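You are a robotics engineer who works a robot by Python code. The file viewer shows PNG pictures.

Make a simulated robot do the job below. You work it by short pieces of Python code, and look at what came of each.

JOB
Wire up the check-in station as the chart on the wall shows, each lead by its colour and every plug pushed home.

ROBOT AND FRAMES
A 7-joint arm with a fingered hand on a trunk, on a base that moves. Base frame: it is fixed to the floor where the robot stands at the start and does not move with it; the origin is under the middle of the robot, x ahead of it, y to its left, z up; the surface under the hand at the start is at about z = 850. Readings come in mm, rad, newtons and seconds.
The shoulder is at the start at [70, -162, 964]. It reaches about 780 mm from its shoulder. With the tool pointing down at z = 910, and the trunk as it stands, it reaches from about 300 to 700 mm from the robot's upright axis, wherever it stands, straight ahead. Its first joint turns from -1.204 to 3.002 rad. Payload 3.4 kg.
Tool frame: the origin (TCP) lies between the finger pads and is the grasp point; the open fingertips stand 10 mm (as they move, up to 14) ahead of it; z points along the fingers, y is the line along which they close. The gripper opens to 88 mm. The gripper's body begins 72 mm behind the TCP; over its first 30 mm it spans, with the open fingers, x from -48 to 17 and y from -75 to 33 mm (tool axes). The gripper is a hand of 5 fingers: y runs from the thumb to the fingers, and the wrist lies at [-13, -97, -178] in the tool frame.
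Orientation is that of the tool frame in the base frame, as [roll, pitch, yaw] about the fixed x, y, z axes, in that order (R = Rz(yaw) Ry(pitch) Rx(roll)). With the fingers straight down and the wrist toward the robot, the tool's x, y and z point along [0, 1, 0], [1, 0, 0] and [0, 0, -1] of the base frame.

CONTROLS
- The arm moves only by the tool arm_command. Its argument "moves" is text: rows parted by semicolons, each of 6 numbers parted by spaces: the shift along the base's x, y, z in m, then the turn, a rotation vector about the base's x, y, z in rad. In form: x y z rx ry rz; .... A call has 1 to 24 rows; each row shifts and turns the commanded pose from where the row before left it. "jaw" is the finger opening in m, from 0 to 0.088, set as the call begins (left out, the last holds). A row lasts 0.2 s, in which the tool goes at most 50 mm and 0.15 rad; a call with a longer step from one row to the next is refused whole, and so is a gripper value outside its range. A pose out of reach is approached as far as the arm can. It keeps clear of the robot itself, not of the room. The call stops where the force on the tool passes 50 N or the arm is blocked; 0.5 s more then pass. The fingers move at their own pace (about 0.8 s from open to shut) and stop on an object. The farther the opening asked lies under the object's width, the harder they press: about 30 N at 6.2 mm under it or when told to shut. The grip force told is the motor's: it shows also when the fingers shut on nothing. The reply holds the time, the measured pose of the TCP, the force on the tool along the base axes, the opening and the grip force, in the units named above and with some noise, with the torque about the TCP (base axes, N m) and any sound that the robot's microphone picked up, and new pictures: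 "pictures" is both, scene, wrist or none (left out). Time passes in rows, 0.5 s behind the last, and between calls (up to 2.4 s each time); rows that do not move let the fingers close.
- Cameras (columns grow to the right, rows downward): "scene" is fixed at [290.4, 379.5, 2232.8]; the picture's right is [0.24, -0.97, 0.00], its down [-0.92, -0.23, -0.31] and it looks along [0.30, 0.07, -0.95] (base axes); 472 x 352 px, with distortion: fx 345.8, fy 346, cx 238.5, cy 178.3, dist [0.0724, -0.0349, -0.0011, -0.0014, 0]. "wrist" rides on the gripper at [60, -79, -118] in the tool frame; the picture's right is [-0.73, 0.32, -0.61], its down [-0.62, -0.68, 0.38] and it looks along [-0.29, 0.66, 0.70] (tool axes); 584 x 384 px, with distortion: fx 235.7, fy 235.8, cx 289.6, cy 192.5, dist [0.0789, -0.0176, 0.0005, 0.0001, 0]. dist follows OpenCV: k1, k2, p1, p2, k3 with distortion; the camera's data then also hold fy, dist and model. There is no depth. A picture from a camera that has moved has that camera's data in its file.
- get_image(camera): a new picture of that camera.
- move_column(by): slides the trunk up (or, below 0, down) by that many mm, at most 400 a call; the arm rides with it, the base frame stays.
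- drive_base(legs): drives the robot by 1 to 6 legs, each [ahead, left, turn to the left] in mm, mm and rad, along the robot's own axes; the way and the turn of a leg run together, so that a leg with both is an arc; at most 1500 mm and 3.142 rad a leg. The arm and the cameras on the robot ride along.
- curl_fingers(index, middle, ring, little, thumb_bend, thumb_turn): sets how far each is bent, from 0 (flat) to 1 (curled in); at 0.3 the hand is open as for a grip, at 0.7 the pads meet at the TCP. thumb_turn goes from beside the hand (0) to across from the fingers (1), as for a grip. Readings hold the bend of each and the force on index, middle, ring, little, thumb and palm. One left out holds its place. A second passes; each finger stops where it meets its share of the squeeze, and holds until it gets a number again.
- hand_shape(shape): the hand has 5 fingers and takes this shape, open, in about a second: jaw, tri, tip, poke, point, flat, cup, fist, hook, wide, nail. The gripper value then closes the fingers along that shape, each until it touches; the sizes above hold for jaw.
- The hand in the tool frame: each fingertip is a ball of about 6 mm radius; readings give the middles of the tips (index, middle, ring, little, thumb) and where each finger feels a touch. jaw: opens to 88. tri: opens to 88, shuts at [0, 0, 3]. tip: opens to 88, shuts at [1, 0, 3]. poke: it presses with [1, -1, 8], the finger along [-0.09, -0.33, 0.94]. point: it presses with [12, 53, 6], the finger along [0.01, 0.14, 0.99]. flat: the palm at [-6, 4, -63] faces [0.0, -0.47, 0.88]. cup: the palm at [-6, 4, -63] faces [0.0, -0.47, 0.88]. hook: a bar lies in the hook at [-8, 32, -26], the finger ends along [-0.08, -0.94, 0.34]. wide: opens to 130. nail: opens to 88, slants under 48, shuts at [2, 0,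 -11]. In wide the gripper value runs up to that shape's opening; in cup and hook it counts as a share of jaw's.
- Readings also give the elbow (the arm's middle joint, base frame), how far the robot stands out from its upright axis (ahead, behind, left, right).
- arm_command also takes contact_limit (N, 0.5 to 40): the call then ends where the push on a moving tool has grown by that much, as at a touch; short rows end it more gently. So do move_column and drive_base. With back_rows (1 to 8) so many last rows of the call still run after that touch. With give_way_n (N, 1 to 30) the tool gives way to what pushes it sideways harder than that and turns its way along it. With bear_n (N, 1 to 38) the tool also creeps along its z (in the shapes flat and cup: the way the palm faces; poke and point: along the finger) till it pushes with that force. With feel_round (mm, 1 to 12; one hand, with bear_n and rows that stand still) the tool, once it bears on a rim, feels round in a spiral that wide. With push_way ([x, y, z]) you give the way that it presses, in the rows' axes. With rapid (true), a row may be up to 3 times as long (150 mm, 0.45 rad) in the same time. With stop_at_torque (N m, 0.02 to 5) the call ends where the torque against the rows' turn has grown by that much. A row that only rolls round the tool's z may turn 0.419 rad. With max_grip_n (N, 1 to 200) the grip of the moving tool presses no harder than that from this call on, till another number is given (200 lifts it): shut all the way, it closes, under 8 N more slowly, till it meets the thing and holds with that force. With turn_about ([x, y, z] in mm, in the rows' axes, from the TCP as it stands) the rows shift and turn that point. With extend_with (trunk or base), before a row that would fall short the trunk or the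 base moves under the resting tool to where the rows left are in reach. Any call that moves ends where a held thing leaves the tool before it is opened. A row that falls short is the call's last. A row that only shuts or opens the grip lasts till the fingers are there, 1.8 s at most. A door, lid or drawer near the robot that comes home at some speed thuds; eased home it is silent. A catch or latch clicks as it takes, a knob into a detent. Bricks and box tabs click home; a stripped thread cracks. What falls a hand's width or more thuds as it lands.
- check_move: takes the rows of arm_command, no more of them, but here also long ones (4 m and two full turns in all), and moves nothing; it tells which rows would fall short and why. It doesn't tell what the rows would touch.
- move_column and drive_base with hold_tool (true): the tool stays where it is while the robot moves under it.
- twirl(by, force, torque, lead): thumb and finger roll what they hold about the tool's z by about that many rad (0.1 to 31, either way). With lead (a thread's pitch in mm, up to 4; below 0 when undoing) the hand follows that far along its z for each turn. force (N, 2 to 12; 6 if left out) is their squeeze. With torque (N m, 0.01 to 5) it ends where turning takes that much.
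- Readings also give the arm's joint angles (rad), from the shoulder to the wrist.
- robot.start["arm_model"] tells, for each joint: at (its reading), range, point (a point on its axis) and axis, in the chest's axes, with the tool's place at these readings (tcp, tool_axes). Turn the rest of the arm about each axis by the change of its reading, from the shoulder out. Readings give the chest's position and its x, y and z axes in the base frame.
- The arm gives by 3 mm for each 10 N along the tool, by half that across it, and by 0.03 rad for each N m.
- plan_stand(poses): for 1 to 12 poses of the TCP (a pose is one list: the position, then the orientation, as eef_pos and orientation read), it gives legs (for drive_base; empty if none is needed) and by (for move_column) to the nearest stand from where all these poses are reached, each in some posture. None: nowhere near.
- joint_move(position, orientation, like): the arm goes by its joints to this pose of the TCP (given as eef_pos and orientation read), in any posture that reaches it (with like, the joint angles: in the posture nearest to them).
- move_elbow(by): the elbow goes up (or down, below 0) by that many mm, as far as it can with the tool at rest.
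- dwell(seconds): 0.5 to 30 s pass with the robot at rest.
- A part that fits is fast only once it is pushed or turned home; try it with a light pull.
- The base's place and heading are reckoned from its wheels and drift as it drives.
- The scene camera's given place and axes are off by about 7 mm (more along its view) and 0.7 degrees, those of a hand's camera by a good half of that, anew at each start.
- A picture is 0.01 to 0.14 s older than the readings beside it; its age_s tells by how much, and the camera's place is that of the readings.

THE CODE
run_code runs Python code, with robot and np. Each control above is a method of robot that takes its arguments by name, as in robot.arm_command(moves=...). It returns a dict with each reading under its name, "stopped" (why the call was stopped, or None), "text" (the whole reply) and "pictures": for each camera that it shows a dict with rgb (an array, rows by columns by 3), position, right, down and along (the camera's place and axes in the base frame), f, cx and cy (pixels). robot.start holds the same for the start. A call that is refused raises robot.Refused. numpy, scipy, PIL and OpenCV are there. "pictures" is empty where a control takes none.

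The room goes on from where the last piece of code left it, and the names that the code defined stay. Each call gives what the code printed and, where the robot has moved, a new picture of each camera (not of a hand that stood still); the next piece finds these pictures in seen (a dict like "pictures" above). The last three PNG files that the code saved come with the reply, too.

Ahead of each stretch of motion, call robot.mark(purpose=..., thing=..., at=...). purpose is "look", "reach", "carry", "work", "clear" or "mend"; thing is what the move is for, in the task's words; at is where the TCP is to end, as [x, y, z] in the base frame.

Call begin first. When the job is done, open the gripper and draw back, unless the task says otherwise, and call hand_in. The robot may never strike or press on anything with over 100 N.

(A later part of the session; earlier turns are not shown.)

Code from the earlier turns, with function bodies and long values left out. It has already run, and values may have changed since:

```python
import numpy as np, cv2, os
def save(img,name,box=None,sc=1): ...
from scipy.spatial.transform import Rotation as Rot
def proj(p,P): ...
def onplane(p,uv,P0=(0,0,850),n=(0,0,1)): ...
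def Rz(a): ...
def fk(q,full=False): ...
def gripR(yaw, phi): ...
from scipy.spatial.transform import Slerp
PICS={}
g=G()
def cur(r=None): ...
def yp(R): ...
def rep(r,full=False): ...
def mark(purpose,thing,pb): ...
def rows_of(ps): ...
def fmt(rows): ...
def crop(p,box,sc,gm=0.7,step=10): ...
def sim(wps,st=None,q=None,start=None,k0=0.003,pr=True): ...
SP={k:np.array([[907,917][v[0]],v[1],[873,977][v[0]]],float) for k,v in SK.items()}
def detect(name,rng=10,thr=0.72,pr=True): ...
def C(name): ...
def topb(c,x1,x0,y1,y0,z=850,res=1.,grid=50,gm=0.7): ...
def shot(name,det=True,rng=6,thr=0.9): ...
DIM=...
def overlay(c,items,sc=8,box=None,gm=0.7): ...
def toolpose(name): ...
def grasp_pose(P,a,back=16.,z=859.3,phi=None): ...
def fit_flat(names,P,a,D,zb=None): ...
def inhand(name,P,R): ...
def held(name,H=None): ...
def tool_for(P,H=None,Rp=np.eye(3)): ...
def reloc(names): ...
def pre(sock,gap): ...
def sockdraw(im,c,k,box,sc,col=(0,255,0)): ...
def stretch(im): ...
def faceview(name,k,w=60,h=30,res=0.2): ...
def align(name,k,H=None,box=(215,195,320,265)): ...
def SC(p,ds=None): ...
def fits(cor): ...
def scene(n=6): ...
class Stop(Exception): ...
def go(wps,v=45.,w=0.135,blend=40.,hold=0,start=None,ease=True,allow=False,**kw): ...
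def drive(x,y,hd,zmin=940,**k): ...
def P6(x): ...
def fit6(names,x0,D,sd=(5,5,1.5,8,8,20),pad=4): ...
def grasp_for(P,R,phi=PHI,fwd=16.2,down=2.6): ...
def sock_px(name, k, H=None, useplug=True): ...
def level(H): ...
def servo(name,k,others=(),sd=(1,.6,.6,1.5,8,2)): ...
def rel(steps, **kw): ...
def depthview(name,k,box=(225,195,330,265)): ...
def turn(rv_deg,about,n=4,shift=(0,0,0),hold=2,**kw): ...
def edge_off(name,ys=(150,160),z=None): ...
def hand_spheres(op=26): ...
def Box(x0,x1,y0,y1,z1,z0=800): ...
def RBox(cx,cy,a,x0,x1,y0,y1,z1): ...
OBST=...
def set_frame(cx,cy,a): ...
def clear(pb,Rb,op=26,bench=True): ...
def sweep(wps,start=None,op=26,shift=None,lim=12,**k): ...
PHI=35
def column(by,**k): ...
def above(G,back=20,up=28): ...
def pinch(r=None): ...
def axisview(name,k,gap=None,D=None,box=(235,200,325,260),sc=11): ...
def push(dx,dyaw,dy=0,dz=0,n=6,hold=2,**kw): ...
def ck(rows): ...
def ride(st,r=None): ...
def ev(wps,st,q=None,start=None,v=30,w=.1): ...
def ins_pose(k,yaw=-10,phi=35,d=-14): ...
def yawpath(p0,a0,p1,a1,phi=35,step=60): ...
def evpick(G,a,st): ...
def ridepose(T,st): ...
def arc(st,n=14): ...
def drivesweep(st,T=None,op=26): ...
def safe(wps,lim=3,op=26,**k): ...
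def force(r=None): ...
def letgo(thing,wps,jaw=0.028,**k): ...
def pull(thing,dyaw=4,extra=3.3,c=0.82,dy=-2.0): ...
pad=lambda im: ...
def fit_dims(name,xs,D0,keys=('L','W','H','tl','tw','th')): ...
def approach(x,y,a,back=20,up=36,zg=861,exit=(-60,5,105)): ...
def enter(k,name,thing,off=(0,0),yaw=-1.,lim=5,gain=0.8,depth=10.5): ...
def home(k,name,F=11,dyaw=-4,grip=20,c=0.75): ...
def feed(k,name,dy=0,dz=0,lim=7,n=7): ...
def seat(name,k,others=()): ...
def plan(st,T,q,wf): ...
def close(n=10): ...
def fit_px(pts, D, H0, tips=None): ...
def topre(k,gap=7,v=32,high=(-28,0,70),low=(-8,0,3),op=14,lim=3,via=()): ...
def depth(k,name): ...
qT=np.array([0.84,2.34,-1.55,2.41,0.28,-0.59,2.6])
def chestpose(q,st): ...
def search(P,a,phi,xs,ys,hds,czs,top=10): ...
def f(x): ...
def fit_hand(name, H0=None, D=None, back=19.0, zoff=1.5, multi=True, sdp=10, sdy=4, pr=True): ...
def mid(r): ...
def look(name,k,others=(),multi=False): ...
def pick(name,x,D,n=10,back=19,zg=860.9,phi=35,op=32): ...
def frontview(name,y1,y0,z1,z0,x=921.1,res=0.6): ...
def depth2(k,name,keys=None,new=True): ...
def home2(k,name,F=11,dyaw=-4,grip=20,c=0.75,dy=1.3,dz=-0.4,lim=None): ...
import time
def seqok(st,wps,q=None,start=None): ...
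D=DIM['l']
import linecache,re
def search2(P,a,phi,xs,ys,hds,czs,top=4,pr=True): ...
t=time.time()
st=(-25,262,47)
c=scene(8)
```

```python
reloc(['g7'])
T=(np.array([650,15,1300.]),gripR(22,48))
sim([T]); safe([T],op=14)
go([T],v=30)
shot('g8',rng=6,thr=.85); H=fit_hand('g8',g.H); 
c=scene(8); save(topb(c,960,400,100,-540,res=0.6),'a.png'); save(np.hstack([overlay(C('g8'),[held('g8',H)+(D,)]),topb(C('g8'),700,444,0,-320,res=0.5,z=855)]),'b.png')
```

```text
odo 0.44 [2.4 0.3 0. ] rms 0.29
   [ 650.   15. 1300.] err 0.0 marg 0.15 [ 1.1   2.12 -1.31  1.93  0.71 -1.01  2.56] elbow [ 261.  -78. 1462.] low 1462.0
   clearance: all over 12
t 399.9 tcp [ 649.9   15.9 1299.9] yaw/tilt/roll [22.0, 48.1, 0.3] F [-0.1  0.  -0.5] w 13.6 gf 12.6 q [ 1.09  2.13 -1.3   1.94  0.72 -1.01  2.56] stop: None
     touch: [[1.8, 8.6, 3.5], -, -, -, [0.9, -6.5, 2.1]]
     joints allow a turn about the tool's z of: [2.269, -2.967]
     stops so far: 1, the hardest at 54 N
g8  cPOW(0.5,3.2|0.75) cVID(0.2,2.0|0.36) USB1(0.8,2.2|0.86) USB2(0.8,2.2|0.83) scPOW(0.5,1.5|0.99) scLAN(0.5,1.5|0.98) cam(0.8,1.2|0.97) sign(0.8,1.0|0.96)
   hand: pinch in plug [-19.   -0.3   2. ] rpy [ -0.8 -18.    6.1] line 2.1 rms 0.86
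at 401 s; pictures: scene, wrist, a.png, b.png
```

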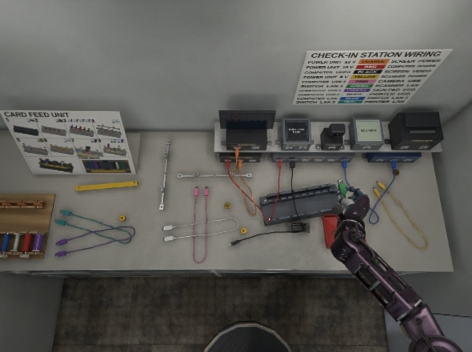

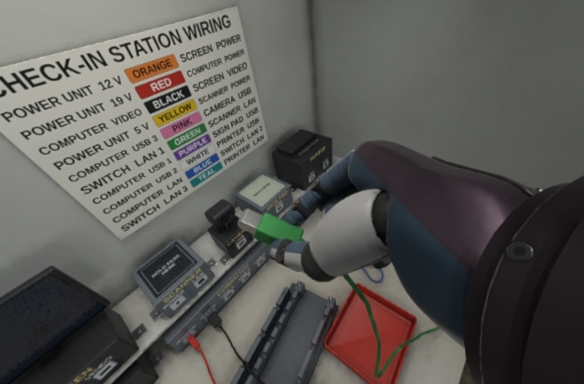

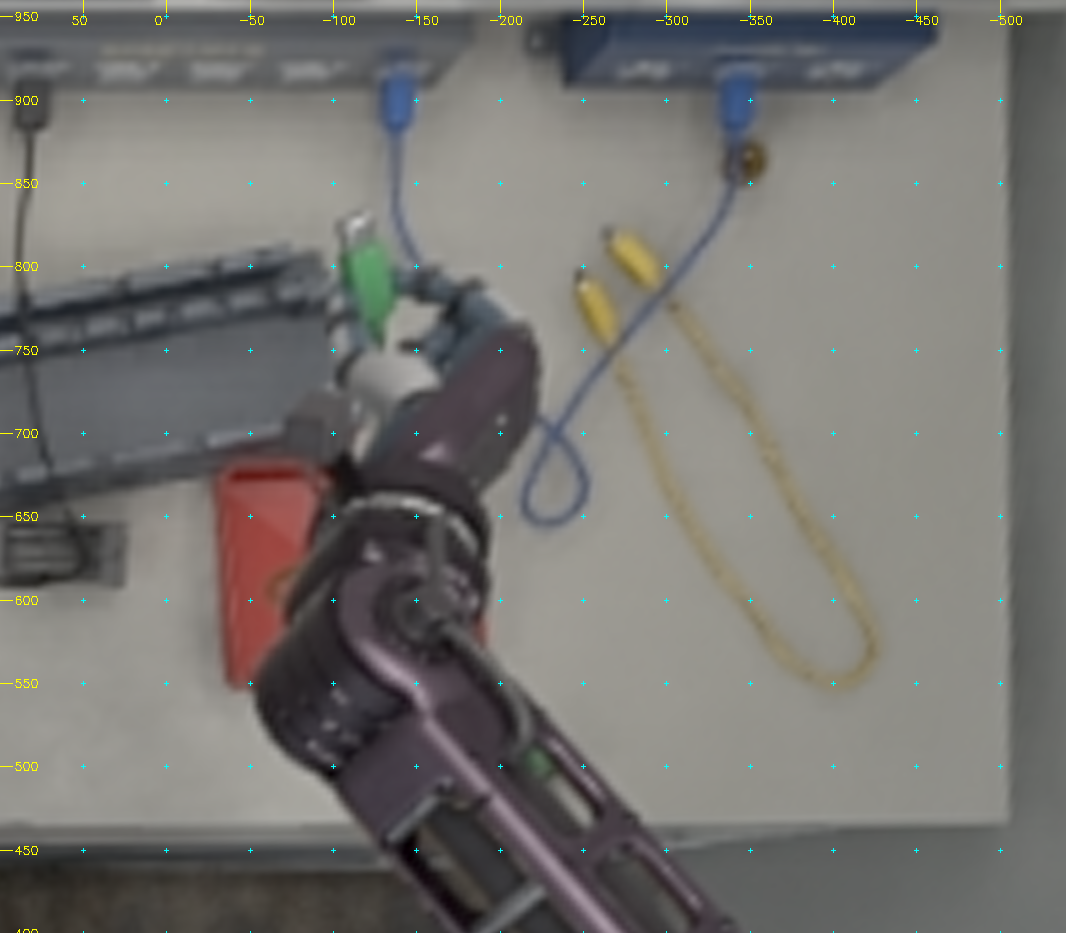

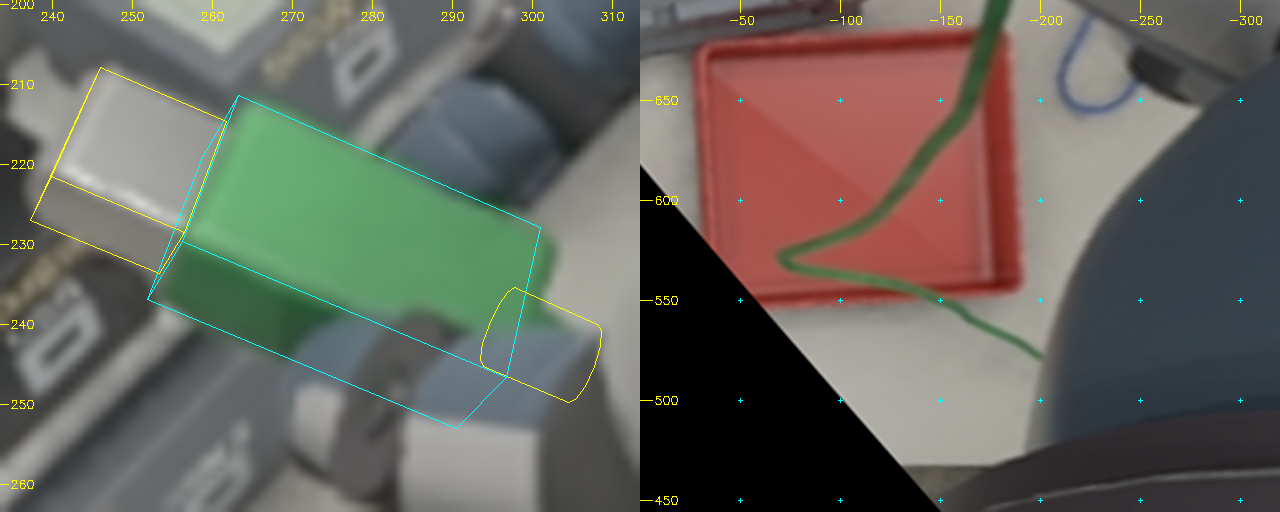

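```python
mark('carry','green lead, first plug',SP['LAN1']+[-35,-2,5])
column(-205)
st=(183,122,36); drivesweep(st,op=14)
drive(*st)
shot('g9',rng=10,thr=.85); reloc(['g9']); H=fit_hand('g9',g.H); 
c=scene(8); save(topb(c,960,400,100,-540,res=0.6),'a.png'); save(overlay(C('g9'),[held('g9',H)+(D,)]),'b.png')
```

```text
t 404.7 tcp [ 649.3   15.5 1096.7] yaw/tilt/roll [22.0, 48.1, 0.3] F [-0.5 -0.4  0.2] w 13.6 gf 12.5 q [ 1.08  2.13 -1.3   1.94  0.71 -1.01  2.57] stop: None
     touch: [[-0.3, 8.9, 3.3], -, -, -, [1.3, -6.6, 2.5]]
     stops so far: 1, the hardest at 54 N
   drive: clearance (123, 'printer', 0, [798.0, -245.0, 1097.0]) base x max 183 hand [[649.0, 15.0, 1097.0], [736.0, -121.0, 1097.0], [798.0, -245.0, 1097.0]]
t 407.1 tcp [ 794.4 -249.3 1095.1] yaw/tilt/roll [10.8, 48.1, 0.3] F [ 0.2 -0.6 -0.1] w 13.7 gf 12.6 q [ 1.08  2.13 -1.31  1.94  0.71 -1.01  2.57] stop: None
     touch: [[-0.8, 8.9, 3.6], -, -, -, [0.5, -7.7, 1.6]]
     stops so far: 1, the hardest at 54 N
   stand [ 180.5  124.7   35.5 1189.4]
g9  sign(-3.2,-2.5|0.97) prUSB(-5.0,-2.8|0.74) prLAN(-5.8,-2.8|0.97)
   odo 0.51 [4.1 2.3 0. ] rms 0.10
   hand: pinch in plug [-19.   -0.7   2.1] rpy [ -1.8 -12.    1.2] line 2.0 rms 0.90
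at 407 s; pictures: scene, wrist, a.png, b.png
```

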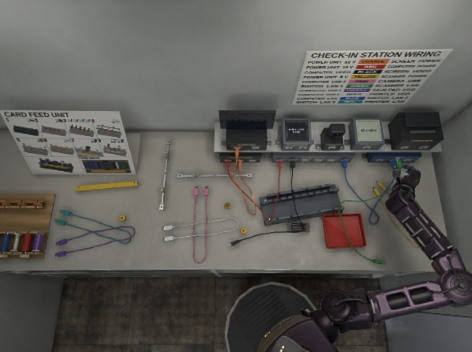

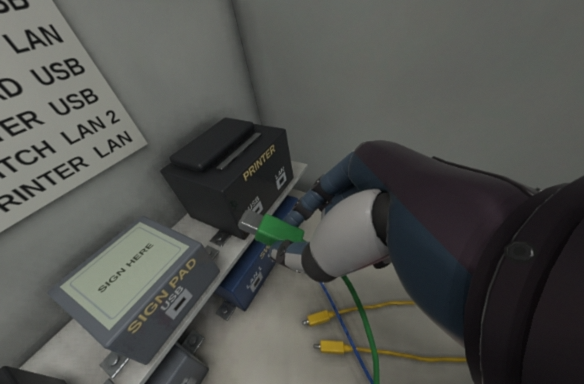

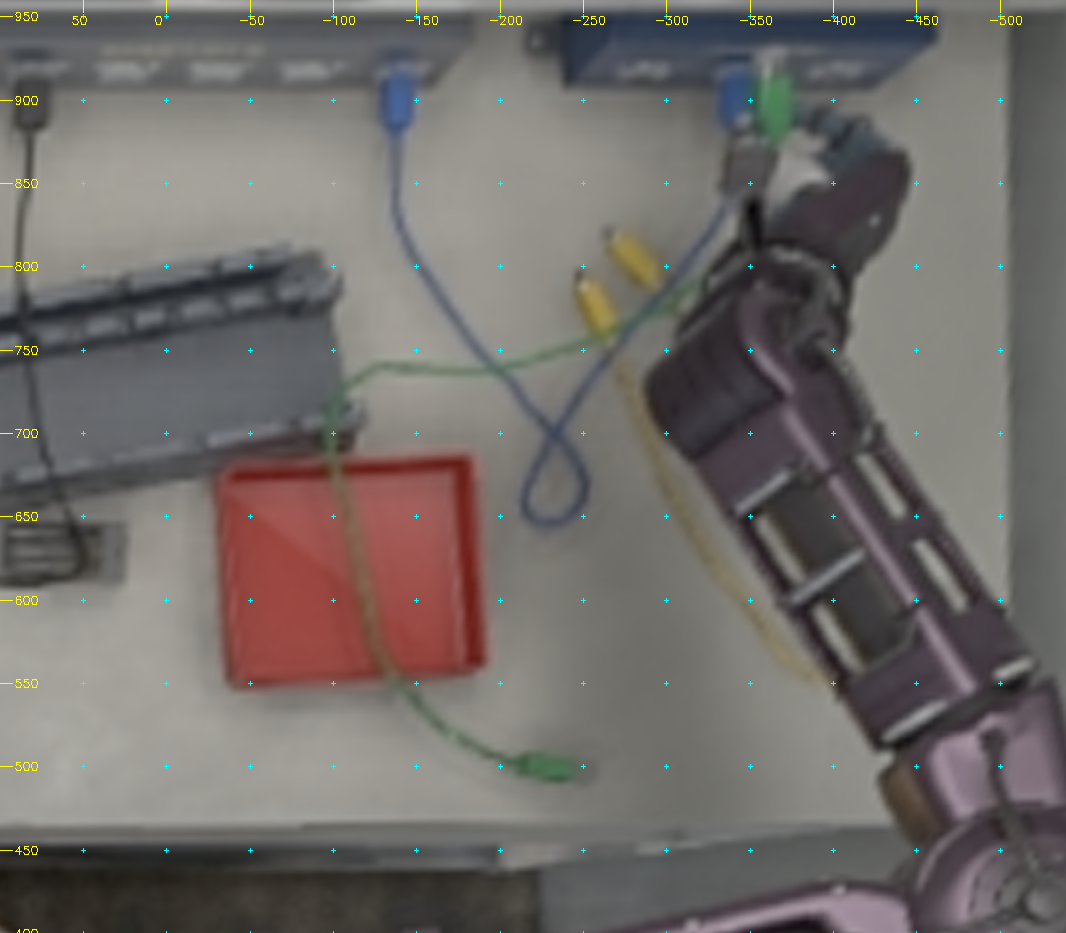

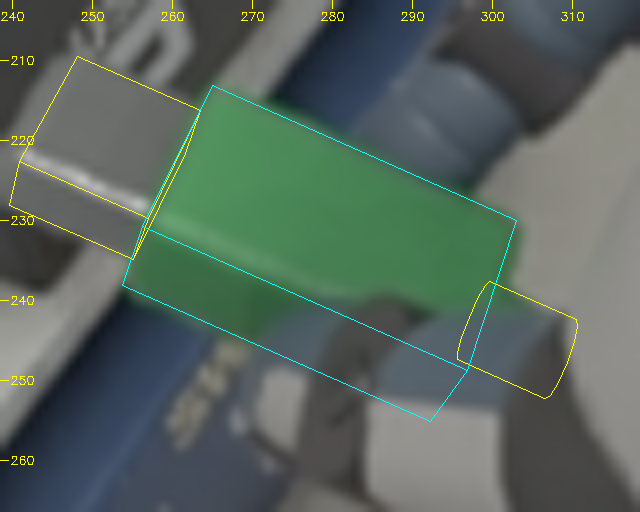

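```python
for k in sorted([k for k in linecache.cache if re.match(r'code\d+',k)],key=lambda s:int(s[4:])):
    s=''.join(linecache.cache[k][2])
    for nm in ('def fit_hand','class View','def plug_polys','def inhand','def mid'):
        if nm in s and k!='code%d'%0: globals().setdefault('SRC',{})[nm]=(k,s[s.index(nm):][:2300])
for nm,(k,s) in SRC.items(): print('##',k); print(s)
```

```text
(name, H0=None, D=None, back=19.0, zoff=1.5, multi=True, sdp=10, sdy=4, pr=True)
## code235
class View','def plug_polys','def inhand','def mid'):
        if nm in s and k!='code%d'%0: globals().setdefault('SRC',{})[nm]=(k,s[s.index(nm):][:2300])
for nm,(k,s) in SRC.items(): print('##',k); print(s)

## code235
def plug_polys','def inhand','def mid'):
        if nm in s and k!='code%d'%0: globals().setdefault('SRC',{})[nm]=(k,s[s.index(nm):][:2300])
for nm,(k,s) in SRC.items(): print('##',k); print(s)

## code235
def inhand','def mid'):
        if nm in s and k!='code%d'%0: globals().setdefault('SRC',{})[nm]=(k,s[s.index(nm):][:2300])
for nm,(k,s) in SRC.items(): print('##',k); print(s)

## code235
def fit_hand','class View','def plug_polys','def inhand','def mid'):
        if nm in s and k!='code%d'%0: globals().setdefault('SRC',{})[nm]=(k,s[s.index(nm):][:2300])
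for nm,(k,s) in SRC.items(): print('##',k); print(s)

## code235
def mid'):
        if nm in s and k!='code%d'%0: globals().setdefault('SRC',{})[nm]=(k,s[s.index(nm):][:2300])
for nm,(k,s) in SRC.items(): print('##',k); print(s)
at 407 s; pictures: none, as the robot has not moved
```

```python
SRC={}
for k in sorted([k for k in linecache.cache if re.match(r'code\d+',k)],key=lambda s:int(s[4:])):
    if int(k[4:])>=235: continue
    s=''.join(linecache.cache[k][2])
    for nm in ('def fit_hand','class View','def plug_polys','def inhand','def mid'):
        if nm in s: SRC[nm]=(k,s[s.index(nm):][:1900])
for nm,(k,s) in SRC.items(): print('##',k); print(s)
xs,Dg=fit_dims('g1',[[792,-360.4,-25.5],[776,-401,-27]],DIM['l'],keys=('L','W','H','tl'))
xs,Dg2=fit_dims('g2',[[792,-360.4,-25.5]],DIM['l'],keys=('L','W','H','tl'))
```

```text
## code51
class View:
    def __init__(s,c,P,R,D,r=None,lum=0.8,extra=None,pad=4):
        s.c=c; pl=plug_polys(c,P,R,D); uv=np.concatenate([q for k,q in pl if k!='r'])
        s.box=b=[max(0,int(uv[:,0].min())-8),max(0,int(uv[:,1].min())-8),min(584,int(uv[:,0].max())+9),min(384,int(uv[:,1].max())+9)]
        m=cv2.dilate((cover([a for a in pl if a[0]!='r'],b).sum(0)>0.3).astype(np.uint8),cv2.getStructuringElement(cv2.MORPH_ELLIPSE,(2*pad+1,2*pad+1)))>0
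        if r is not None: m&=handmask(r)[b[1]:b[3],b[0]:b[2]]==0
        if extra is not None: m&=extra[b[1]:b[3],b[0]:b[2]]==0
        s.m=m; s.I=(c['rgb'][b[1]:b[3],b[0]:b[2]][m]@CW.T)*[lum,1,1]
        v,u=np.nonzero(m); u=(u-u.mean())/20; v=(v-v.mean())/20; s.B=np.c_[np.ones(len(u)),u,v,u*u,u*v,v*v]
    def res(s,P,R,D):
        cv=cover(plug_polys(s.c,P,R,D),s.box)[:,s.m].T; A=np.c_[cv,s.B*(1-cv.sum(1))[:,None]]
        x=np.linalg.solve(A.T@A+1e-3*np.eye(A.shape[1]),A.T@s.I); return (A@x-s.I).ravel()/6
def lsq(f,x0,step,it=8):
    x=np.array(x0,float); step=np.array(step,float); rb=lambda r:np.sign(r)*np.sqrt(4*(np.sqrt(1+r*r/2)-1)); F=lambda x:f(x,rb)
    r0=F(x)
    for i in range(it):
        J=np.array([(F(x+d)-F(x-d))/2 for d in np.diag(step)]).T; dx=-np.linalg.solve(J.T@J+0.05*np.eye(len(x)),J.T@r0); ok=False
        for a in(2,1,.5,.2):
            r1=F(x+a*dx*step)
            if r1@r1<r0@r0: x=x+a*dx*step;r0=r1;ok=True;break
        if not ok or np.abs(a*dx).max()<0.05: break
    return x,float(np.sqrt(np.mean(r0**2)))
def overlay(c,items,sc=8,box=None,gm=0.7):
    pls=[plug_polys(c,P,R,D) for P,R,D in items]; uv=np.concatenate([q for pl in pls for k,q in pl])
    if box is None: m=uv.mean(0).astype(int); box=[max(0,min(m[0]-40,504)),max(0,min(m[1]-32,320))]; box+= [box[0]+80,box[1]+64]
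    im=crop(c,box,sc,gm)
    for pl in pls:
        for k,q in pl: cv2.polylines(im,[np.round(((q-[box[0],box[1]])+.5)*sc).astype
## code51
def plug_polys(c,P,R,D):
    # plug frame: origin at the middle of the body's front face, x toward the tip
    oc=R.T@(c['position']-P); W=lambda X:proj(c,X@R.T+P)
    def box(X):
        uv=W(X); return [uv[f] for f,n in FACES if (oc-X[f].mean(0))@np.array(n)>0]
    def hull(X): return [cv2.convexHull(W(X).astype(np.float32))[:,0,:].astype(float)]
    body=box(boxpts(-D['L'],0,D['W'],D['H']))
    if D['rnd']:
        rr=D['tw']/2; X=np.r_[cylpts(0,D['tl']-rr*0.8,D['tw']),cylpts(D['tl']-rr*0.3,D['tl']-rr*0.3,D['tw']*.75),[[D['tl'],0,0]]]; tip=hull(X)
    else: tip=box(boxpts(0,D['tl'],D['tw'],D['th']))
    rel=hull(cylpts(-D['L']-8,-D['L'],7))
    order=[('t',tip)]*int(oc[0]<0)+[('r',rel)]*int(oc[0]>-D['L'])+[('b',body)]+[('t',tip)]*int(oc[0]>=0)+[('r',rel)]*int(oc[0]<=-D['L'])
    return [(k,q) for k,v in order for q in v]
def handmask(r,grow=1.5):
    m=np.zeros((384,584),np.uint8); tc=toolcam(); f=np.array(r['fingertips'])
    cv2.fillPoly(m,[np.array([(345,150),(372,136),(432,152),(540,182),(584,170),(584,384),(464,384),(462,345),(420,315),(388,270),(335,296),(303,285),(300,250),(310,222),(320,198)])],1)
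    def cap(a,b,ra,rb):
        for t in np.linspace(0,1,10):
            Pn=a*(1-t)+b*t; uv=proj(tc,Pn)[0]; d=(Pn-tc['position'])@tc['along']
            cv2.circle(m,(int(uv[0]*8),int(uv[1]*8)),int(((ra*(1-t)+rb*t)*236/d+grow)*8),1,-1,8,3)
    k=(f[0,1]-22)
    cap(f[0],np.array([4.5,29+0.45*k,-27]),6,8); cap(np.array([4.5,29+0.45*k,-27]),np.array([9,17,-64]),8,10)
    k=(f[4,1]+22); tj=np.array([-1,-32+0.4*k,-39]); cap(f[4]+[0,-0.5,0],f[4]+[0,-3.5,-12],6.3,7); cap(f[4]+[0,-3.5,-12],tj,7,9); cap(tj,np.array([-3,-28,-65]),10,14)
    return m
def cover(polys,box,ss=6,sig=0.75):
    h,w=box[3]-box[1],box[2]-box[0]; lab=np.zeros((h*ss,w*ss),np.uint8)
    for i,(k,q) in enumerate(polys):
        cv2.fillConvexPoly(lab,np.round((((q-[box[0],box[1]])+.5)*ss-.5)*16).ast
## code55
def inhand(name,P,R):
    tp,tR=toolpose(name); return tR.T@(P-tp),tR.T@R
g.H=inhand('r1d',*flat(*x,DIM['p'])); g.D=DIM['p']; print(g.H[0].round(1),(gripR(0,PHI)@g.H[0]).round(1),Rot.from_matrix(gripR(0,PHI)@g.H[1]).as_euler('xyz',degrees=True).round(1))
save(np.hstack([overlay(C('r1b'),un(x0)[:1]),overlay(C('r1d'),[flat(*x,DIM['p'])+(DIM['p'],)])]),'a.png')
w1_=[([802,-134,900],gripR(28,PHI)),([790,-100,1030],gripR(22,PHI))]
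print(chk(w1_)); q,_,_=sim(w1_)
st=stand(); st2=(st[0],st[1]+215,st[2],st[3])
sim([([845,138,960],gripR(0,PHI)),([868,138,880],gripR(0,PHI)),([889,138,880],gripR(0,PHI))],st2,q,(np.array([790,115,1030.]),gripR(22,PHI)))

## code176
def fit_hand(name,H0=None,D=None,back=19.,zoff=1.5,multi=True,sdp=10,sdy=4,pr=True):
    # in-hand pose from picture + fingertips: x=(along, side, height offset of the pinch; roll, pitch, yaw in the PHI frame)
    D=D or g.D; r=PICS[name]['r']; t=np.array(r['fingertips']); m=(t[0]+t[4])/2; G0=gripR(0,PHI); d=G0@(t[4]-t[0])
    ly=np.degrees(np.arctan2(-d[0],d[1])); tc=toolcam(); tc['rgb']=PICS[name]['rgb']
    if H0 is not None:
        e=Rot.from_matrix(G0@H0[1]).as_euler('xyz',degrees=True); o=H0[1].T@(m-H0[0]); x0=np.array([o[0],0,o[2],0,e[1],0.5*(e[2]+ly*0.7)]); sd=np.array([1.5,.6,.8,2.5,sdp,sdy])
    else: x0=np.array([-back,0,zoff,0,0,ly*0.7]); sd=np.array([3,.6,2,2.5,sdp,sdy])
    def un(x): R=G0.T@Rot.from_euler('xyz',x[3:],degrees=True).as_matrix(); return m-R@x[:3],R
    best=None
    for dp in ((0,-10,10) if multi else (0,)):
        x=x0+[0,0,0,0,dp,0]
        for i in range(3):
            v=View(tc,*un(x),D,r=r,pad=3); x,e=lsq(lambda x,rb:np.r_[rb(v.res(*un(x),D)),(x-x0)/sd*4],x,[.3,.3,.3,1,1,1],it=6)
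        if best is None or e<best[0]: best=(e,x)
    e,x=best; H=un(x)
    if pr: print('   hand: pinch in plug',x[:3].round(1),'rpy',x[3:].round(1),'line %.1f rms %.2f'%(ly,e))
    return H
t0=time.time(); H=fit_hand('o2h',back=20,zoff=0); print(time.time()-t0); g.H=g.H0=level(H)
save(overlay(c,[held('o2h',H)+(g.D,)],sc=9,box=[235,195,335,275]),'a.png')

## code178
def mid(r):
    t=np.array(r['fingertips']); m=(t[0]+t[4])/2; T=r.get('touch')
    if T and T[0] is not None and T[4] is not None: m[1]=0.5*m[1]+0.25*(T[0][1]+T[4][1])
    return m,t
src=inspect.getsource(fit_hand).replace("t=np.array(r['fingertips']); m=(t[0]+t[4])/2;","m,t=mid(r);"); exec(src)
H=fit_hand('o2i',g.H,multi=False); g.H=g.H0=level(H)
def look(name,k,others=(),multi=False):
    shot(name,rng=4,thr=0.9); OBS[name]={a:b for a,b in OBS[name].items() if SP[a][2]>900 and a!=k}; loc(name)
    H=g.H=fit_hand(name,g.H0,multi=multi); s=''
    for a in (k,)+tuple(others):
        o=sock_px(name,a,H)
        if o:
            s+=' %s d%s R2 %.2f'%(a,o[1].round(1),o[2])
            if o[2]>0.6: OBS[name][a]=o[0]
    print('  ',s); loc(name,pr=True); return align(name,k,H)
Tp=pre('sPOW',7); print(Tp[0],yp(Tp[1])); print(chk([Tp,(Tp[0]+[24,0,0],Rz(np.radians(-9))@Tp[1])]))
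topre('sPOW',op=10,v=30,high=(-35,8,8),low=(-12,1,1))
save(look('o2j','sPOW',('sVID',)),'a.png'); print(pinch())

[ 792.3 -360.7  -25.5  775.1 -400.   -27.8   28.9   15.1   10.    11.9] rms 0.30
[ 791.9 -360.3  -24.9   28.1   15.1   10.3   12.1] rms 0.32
at 407 s; pictures: none, as the robot has not moved
```

```python
DIM['lg']=dict(DIM['l'],L=28.7,W=15.0,H=10.3,tl=11.9); g.D=D=DIM['lg']
for n in ('g4','g5','g6','g9'): H=fit_hand(n,g.H)
def plugbox(k,w=9): OBST['p_'+k]=(SP[k]+[-21,0,0],np.array([21,w,6.]),np.eye(3))
for k in ('PU19','PU12','cPOW','cVID','cLAN','LAN2','sPOW'): plugbox(k)
G0=gripR(0,PHI); m,_=mid(g.r); Rh=G0.T@Rot.from_euler('xyz',[0,-11,1.5],degrees=True).as_matrix()
g.H=g.H0=(m-Rh@np.array([-19,-0.4,2.2]),Rh)
Tp=pre('LAN1',7); sim([(Tp[0]+[-30,0,75],Tp[1]),Tp,(Tp[0]+[22,0,0],Rz(np.radians(-3))@Tp[1])])
topre('LAN1',gap=7,high=(-34,2,75),low=(-8,0,3),op=14,lim=0)
save(look('g10','LAN1',('LAN3',)),'a.png')
```

```text
hand: pinch in plug [-18.8  -0.5   2.4] rpy [ -0.8 -13.6   4.2] line 5.3 rms 0.61
   hand: pinch in plug [-18.4  -0.5   2.2] rpy [  0.7 -15.5   2.2] line 1.5 rms 0.56
   hand: pinch in plug [-18.2  -0.5   2.5] rpy [  1.3 -13.    2. ] line 2.1 rms 0.53
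   hand: pinch in plug [-19.5  -0.9   2.2] rpy [ -0.2 -15.9   1.2] line 2.0 rms 0.89
   [ 837. -274.  955.] err 0.0 marg 0.23 [ 0.91  1.68 -1.3   1.37  0.91 -1.19  2.33] elbow [ 512. -216. 1200.] low 1200.0
   [ 867. -274.  880.] err 0.0 marg 0.23 [ 0.84  1.46 -1.36  1.05  0.9  -1.02  2.34] elbow [ 550. -181. 1153.] low 1153.0
   [ 889. -274.  880.] err 0.0 marg 0.37 [ 0.9   1.34 -1.33  0.83  0.91 -1.04  2.24] elbow [ 569. -156. 1134.] low 1134.0
   pre [ 866.5 -274.1  880.2] (np.float64(-1.5), np.float64(24.0), np.float64(-0.3))
   clearance: {'switch': (9, 16, [887.0, -274.0, 880.0]), 'signp': (-1, 27, [887.0, -274.0, 880.0])}
Traceback (most recent call last):
  File "code237", line 9, in <module>
    topre('LAN1',gap=7,high=(-34,2,75),low=(-8,0,3),op=14,lim=0)
    ~~~~~^^^^^^^^^^^^^^^^^^^^^^^^^^^^^^^^^^^^^^^^^^^^^^^^^^^^^^^
  File "code157", line 5, in topre
    safe(wps+[(Tp[0]+[gap+g.D['tl']+2,0,0],Rz(np.radians(-4))@Tp[1])],op=op,blend=14,lim=lim); go(wps,v=v,blend=14,hold=1)
    ~~~~^^^^^^^^^^^^^^^^^^^^^^^^^^^^^^^^^^^^^^^^^^^^^^^^^^^^^^^^^^^^^^^^^^^^^^^^^^^^^^^^^^^^^
  File "code123", line 20, in safe
    if d<lim or not t.startswith('every'): raise Stop('unsafe: %.0f %s'%(d,t))
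                                           ^^^^^^^^^^^^^^^^^^^^^^^^^^^^^^^^^^^
Stop: unsafe: -1 every row is in reach
at 407 s; pictures: scene, wrist
```

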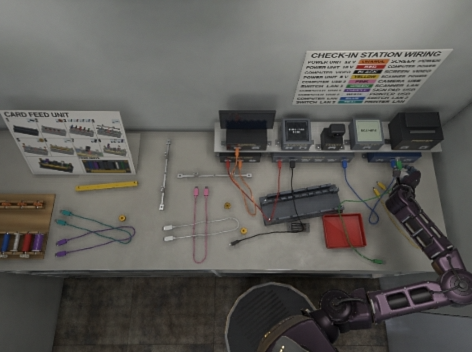

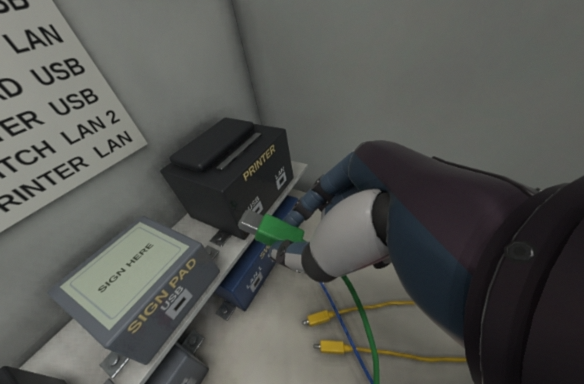

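```python
topre('LAN1',gap=7,high=(-34,2,75),low=(-8,0,3),op=14,lim=-3)
save(look('g10','LAN1',('LAN3',)),'a.png')
```

```text
pre [ 866.5 -274.1  880.2] (np.float64(-1.5), np.float64(24.0), np.float64(-0.3))
   clearance: {'switch': (9, 16, [887.0, -274.0, 880.0]), 'signp': (-1, 27, [887.0, -274.0, 880.0])}
t 410.0 tcp [ 867.1 -274.1  880.8] yaw/tilt/roll [-1.3, 23.9, -0.4] F [-0.7 -0.  -0.2] w 13.6 gf 12.4 q [ 0.85  1.48 -1.37  1.09  0.89 -1.03  2.37] stop: None
     touch: [[1.3, 7.8, 3.2], -, -, -, [1.5, -8.5, 2.5]]
     joints allow a turn about the tool's z of: [0.698, -1.222]
     stops so far: 1, the hardest at 54 N
g10 
   hand: pinch in plug [-18.3   0.2   2.4] rpy [  1.1 -10.1  -1.9] line -1.8 rms 0.62
    LAN1 d[ 0.6 -2. ] R2 0.47 LAN3 d[ 0.4 -0.8] R2 0.93
   loc g10 [ 0.   0.3 -0.5] [-0.06 -0.   -0.  ] rms 0.2
   tip - socket [-6.4 -0.3 -0.8] rpy [ 0.4  0.9 -3.1]
at 410 s; pictures: scene, wrist, a.png
```

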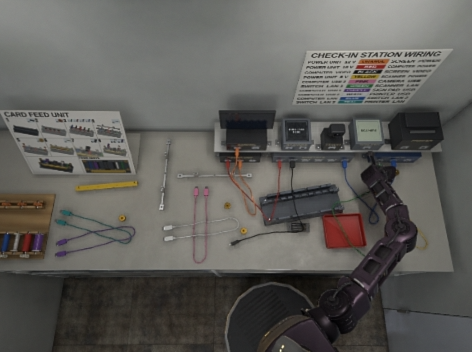

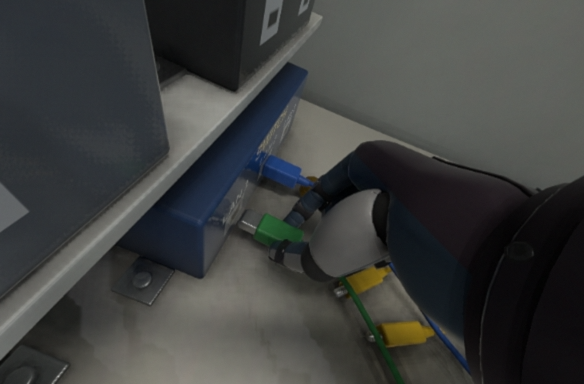

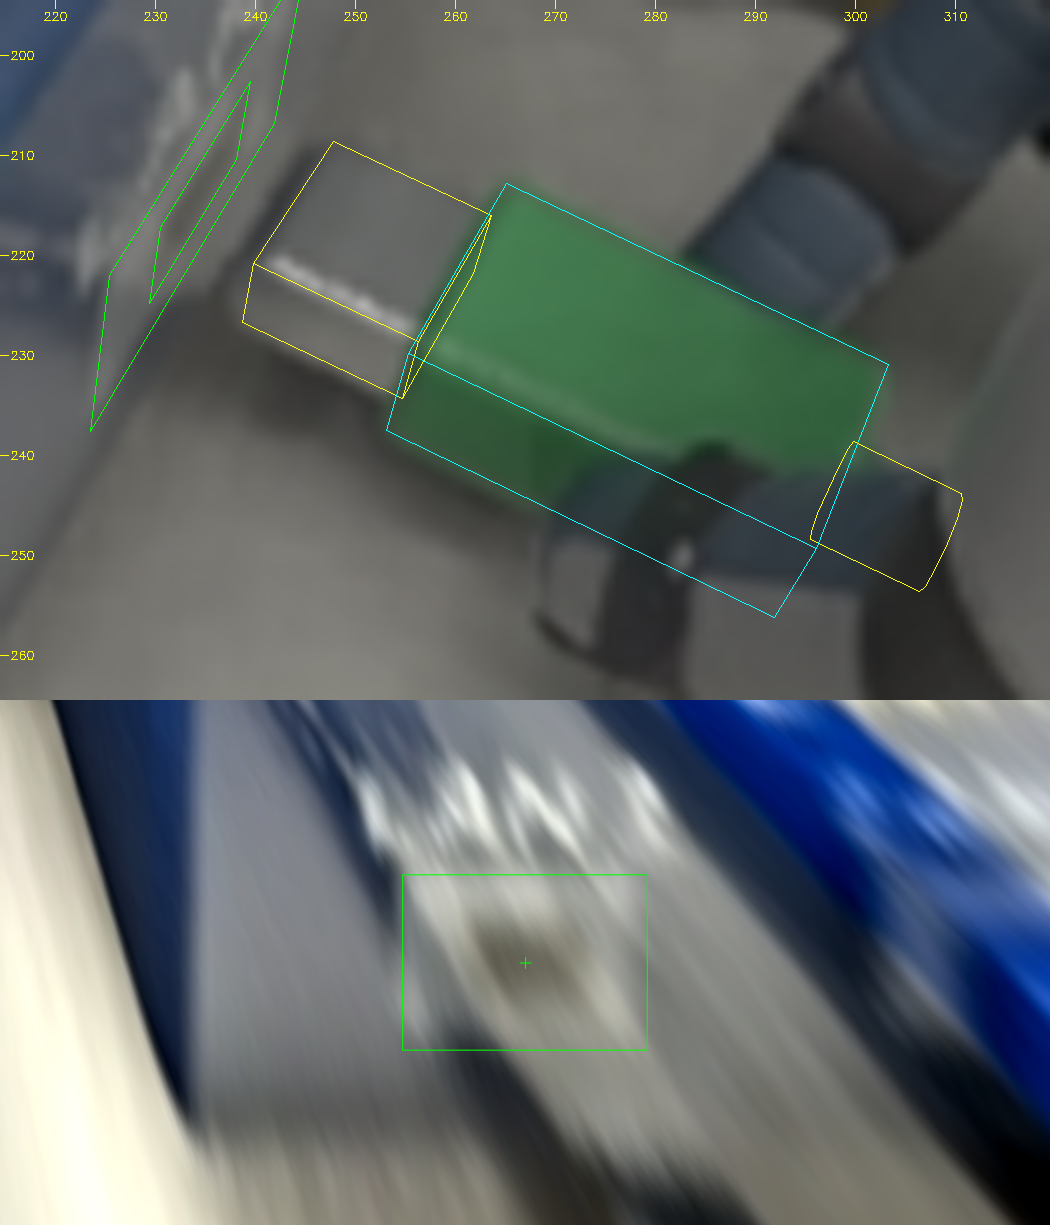

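```python
def enter2(k,name,thing,off=(0,0),yaw=-0.5,pitch=0.,lim=5,gain=0.8,depth=10.5,**kw):
    P,R=held(name); tip=P+R[:,0]*g.D['tl']; d=SP[k]-tip+[0,off[0],off[1]]; e=Rot.from_matrix(R).as_euler('xyz',degrees=True)
    rv=np.array([0,(pitch-e[1])*gain,(yaw-e[2])*gain]); rv[np.abs(rv)<0.8]=0
    p1,R1=cur(); tp,_=toolpose(name); tip=tip+p1-tp
    Rr=Rot.from_rotvec(np.radians(rv)).as_matrix(); p2=tip+Rr@(p1-tip)+[d[0]-2.5,d[1],d[2]]; sl=Slerp([0,1],Rot.from_matrix([R1,Rr@R1]))
    ps=[(p1+(p2-p1)*t,sl(t)) for t in (0,.5,1)]; n=int(round((depth+2.5)/1.6))
    ps+=[(p2+[1.6*i,0,0],sl(1)) for i in range(1,n+1)]
    mark('work',thing,p2+[2.5+g.D['tl'],0,0]); print('   corr',d.round(1),rv.round(1))
    r=rep(robot.arm_command(moves=fmt(rows_of(ps)),contact_limit=lim,**kw)); g.nz=PICS[name].get('nz'); g.snap='snap' in r['text']
    return depth2(k,name+'_e')
g.H0=level(g.H)
save(enter2('LAN1','g10','green lead, first plug',off=(-0.2,-0.3),yaw=0,pitch=-0.5,gain=0.8,depth=10.5,jaw=0.0,max_grip_n=23),'a.png')
```

```text
corr [6.4 0.1 0.5] [ 0.  -1.1  2.4]
t 412.2 tcp [ 875.8 -274.6  880.7] yaw/tilt/roll [1.0, 25.1, -0.4] F [-1.6  1.3  1.4] w 11.7 gf 19.9 q [ 0.84  1.47 -1.37  1.05  0.88 -0.98  2.34] stop: stopped in row 8: the force on the tool changed by as much as was asked; the commanded pose now lies on the row's line, as far along as the tool got
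     touch: [[1.1, 9.0, 3.2], -, -, -, [-0.4, -7.1, 2.1]]
     joints allow a turn about the tool's z of: [0.698, -1.047]
     stops so far: 1, the hardest at 54 N
     stopped in row 8: the force on the tool changed by as much as was asked; the commanded pose now lies on the row's line, as far along as the tool got
g10_e 
   gap 10.8 depth 1.1 off [-0.2  0. ] tip [ 1.1 -0.6  0.6] rpy [ 0.9 -2.8 -1.8] pinch [ 877.7 -274.3  879.4]
at 412 s; pictures: scene, wrist, a.png
```

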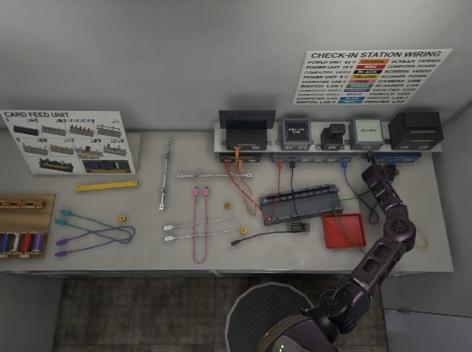

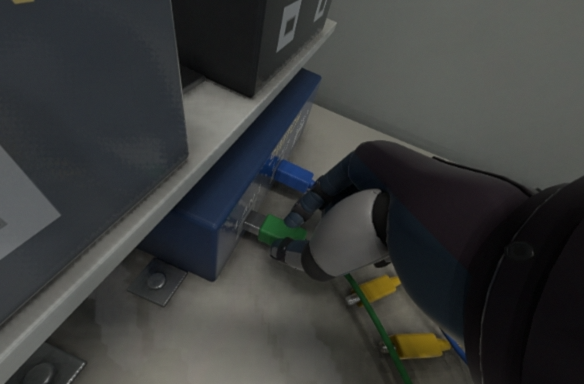

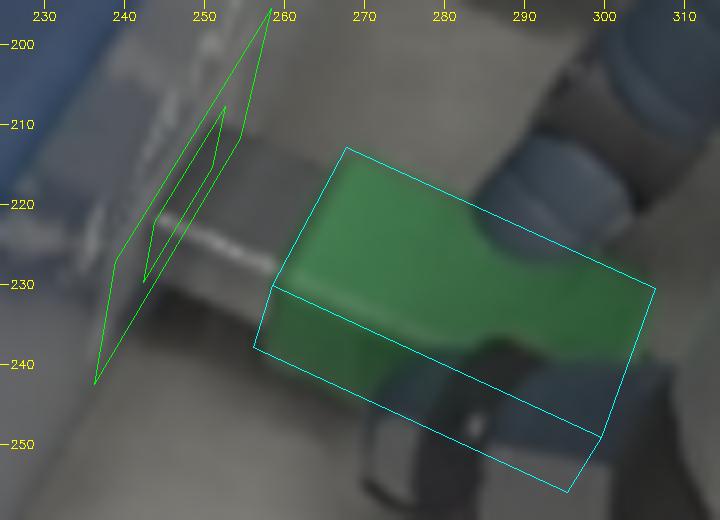

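```python
r=rel([(0,0,0),(0,0,0)],jaw=0.0,max_grip_n=12)
a=depth2('LAN1','g11'); H=fit_hand('g11',g.H,multi=False)
save(np.hstack([crop(PICS['g10'],(225,195,315,260),8),crop(PICS['g11'],(225,195,315,260),8)]),'a.png')
```

```text
t 413.1 tcp [ 875.9 -274.8  879.8] yaw/tilt/roll [1.0, 25.1, -0.4] F [-1.7  1.9  0.1] w 12.7 gf 12.7 q [ 0.84  1.47 -1.37  1.05  0.88 -0.97  2.34] stop: None
     mean force: [-1.6, 1.46, 0.44]
     touch: [[1.9, 8.7, 1.4], -, -, -, [1.3, -7.0, 2.7]]
     joints allow a turn about the tool's z of: [0.698, -1.047]
     stops so far: 1, the hardest at 54 N
    [10.0, 0.0, 0.1, 0.0, 11.8, 0.0] [2.1, 9.1, 1.0] [1.3, -11.1, 2.1]
g11 
   gap 11.1 depth 0.8 off [ 0.2 -0.3] tip [0.8 0.1 0. ] rpy [ 0.7 -1.4 -0.7] pinch [ 878.1 -273.8  879.1]
   hand: pinch in plug [-16.4   0.2   3.7] rpy [  1.1 -11.2  -1.7] line 0.1 rms 0.59
at 413 s; pictures: scene, wrist, a.png
```

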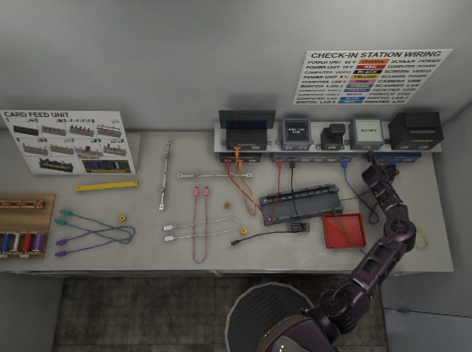

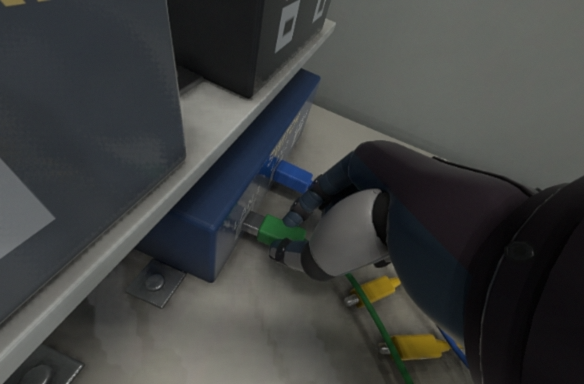

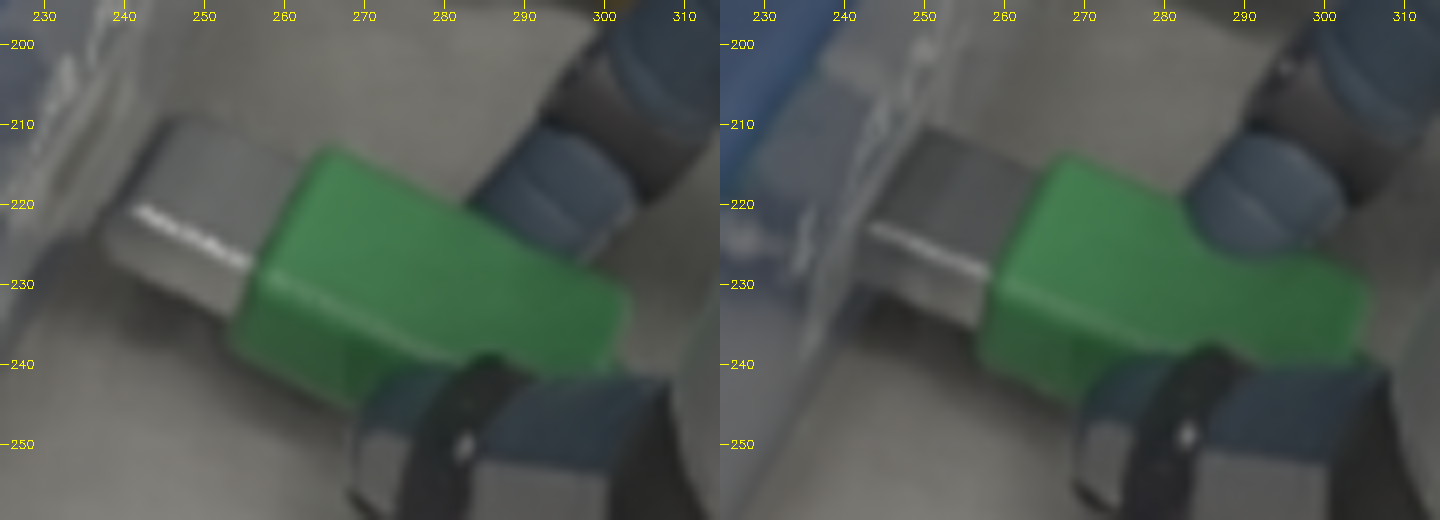

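```python
g.H=level(H)
r=rel([(1.4,0.3,0)]*2+[(1.4,0.1,0)]*5,contact_limit=6)
save(depth2('LAN1','g12'),'a.png')
```

```text
t 414.7 tcp [ 877.  -274.6  880.8] yaw/tilt/roll [0.9, 25.0, -0.5] F [-4.1  1.5  0.5] w 12.5 gf 11.9 q [ 0.85  1.46 -1.36  1.04  0.88 -0.98  2.33] stop: stopped in row 5: the force on the tool changed by as much as was asked; the commanded pose now lies on the row's line, as far along as the tool got
     touch: [[0.6, 8.6, 2.3], -, -, -, [-0.1, -7.1, 2.1]]
     joints allow a turn about the tool's z of: [0.524, -1.047]
     stops so far: 1, the hardest at 54 N
     stopped in row 5: the force on the tool changed by as much as was asked; the commanded pose now lies on the row's line, as far along as the tool got
    [8.9, 0.0, 0.0, 0.0, 10.6, 0.1] [1.7, 9.5, 2.1] [1.3, -11.1, 2.1]
g12 
   gap 10.6 depth 1.3 off [ 1.3 -0.1] tip [1.3 1.2 0.2] rpy [-0.3 -1.4 -0.6] pinch [ 879.3 -273.8  879.5]
at 415 s; pictures: scene, wrist, a.png
```

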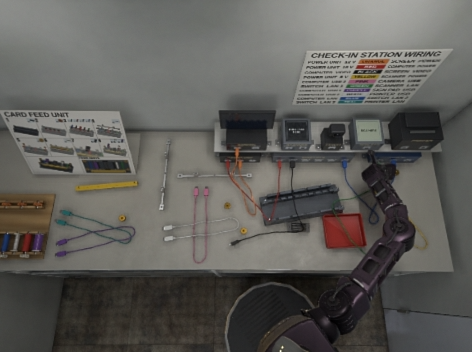

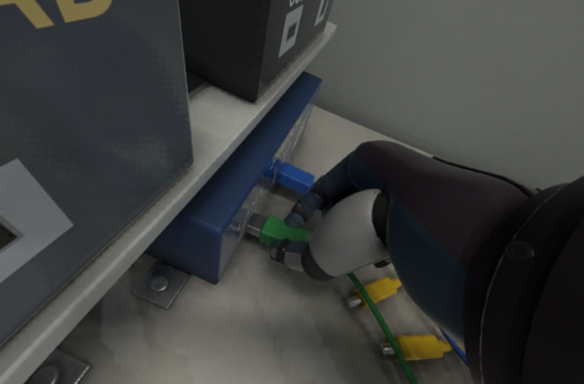

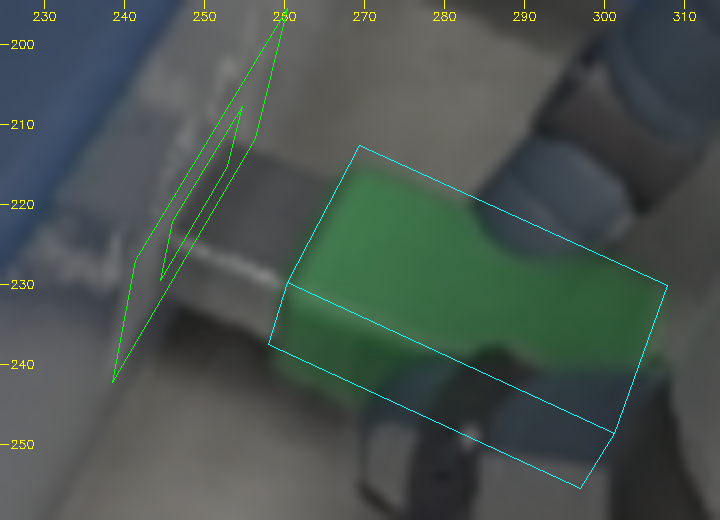

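```python
for nm in ('g10','g11','g12'):
    detect(nm,4,0.6)
    c=C(nm); print(nm,[(k,(lambda o:o and (o[1].round(1),round(o[2],2)))(sock_px(nm,k,g.H))) for k in ('prUSB','prLAN','LAN3')])
    x,e=fit6([nm],np.r_[SP['LAN2']-[1,0,0],0,0,0],dict(DIM['lg'],tl=0.5),sd=(3,2,.2,1,2,2),pad=3); print('  blue',(x-np.r_[SP['LAN2'],0,0,0]).round(1),round(e,2))
c=C('g12'); box=(215,150,330,265); im=overlay(c,[(SP['LAN2']-[0.8,0,0],np.eye(3),dict(DIM['lg'],tl=0.5))],sc=9,box=box); sockdraw(im,c,'LAN1',box,9); save(im,'a.png')
box=(255,0,350,70); im=crop(c,box,8); sockdraw(im,c,'prUSB',box,8); sockdraw(im,c,'prLAN',box,8)
box=(0,150,100,290); im2=crop(c,box,4); sockdraw(im2,c,'sign',box,4); save(np.hstack([im,im2]),'b.png')
```

```text
g10 
g10 [('prUSB', None), ('prLAN', None), ('LAN3', (array([0., 0.]), np.float64(0.93)))]
  blue [-0.9 -0.1 -0.1  0.4 -1.8 -0. ] 0.52
g11 
g11 [('prUSB', None), ('prLAN', None), ('LAN3', (array([-0.4, -0.4]), np.float64(0.94)))]
  blue [-0.6  0.6 -0.1  0.5 -1.7  0.4] 0.46
g12 
g12 [('prUSB', None), ('prLAN', None), ('LAN3', (array([-0.7,  1.5]), np.float64(0.91)))]
  blue [-1.6  2.3 -0.   0.6 -1.4 -0.5] 0.45
at 415 s; pictures: a.png, b.png
```

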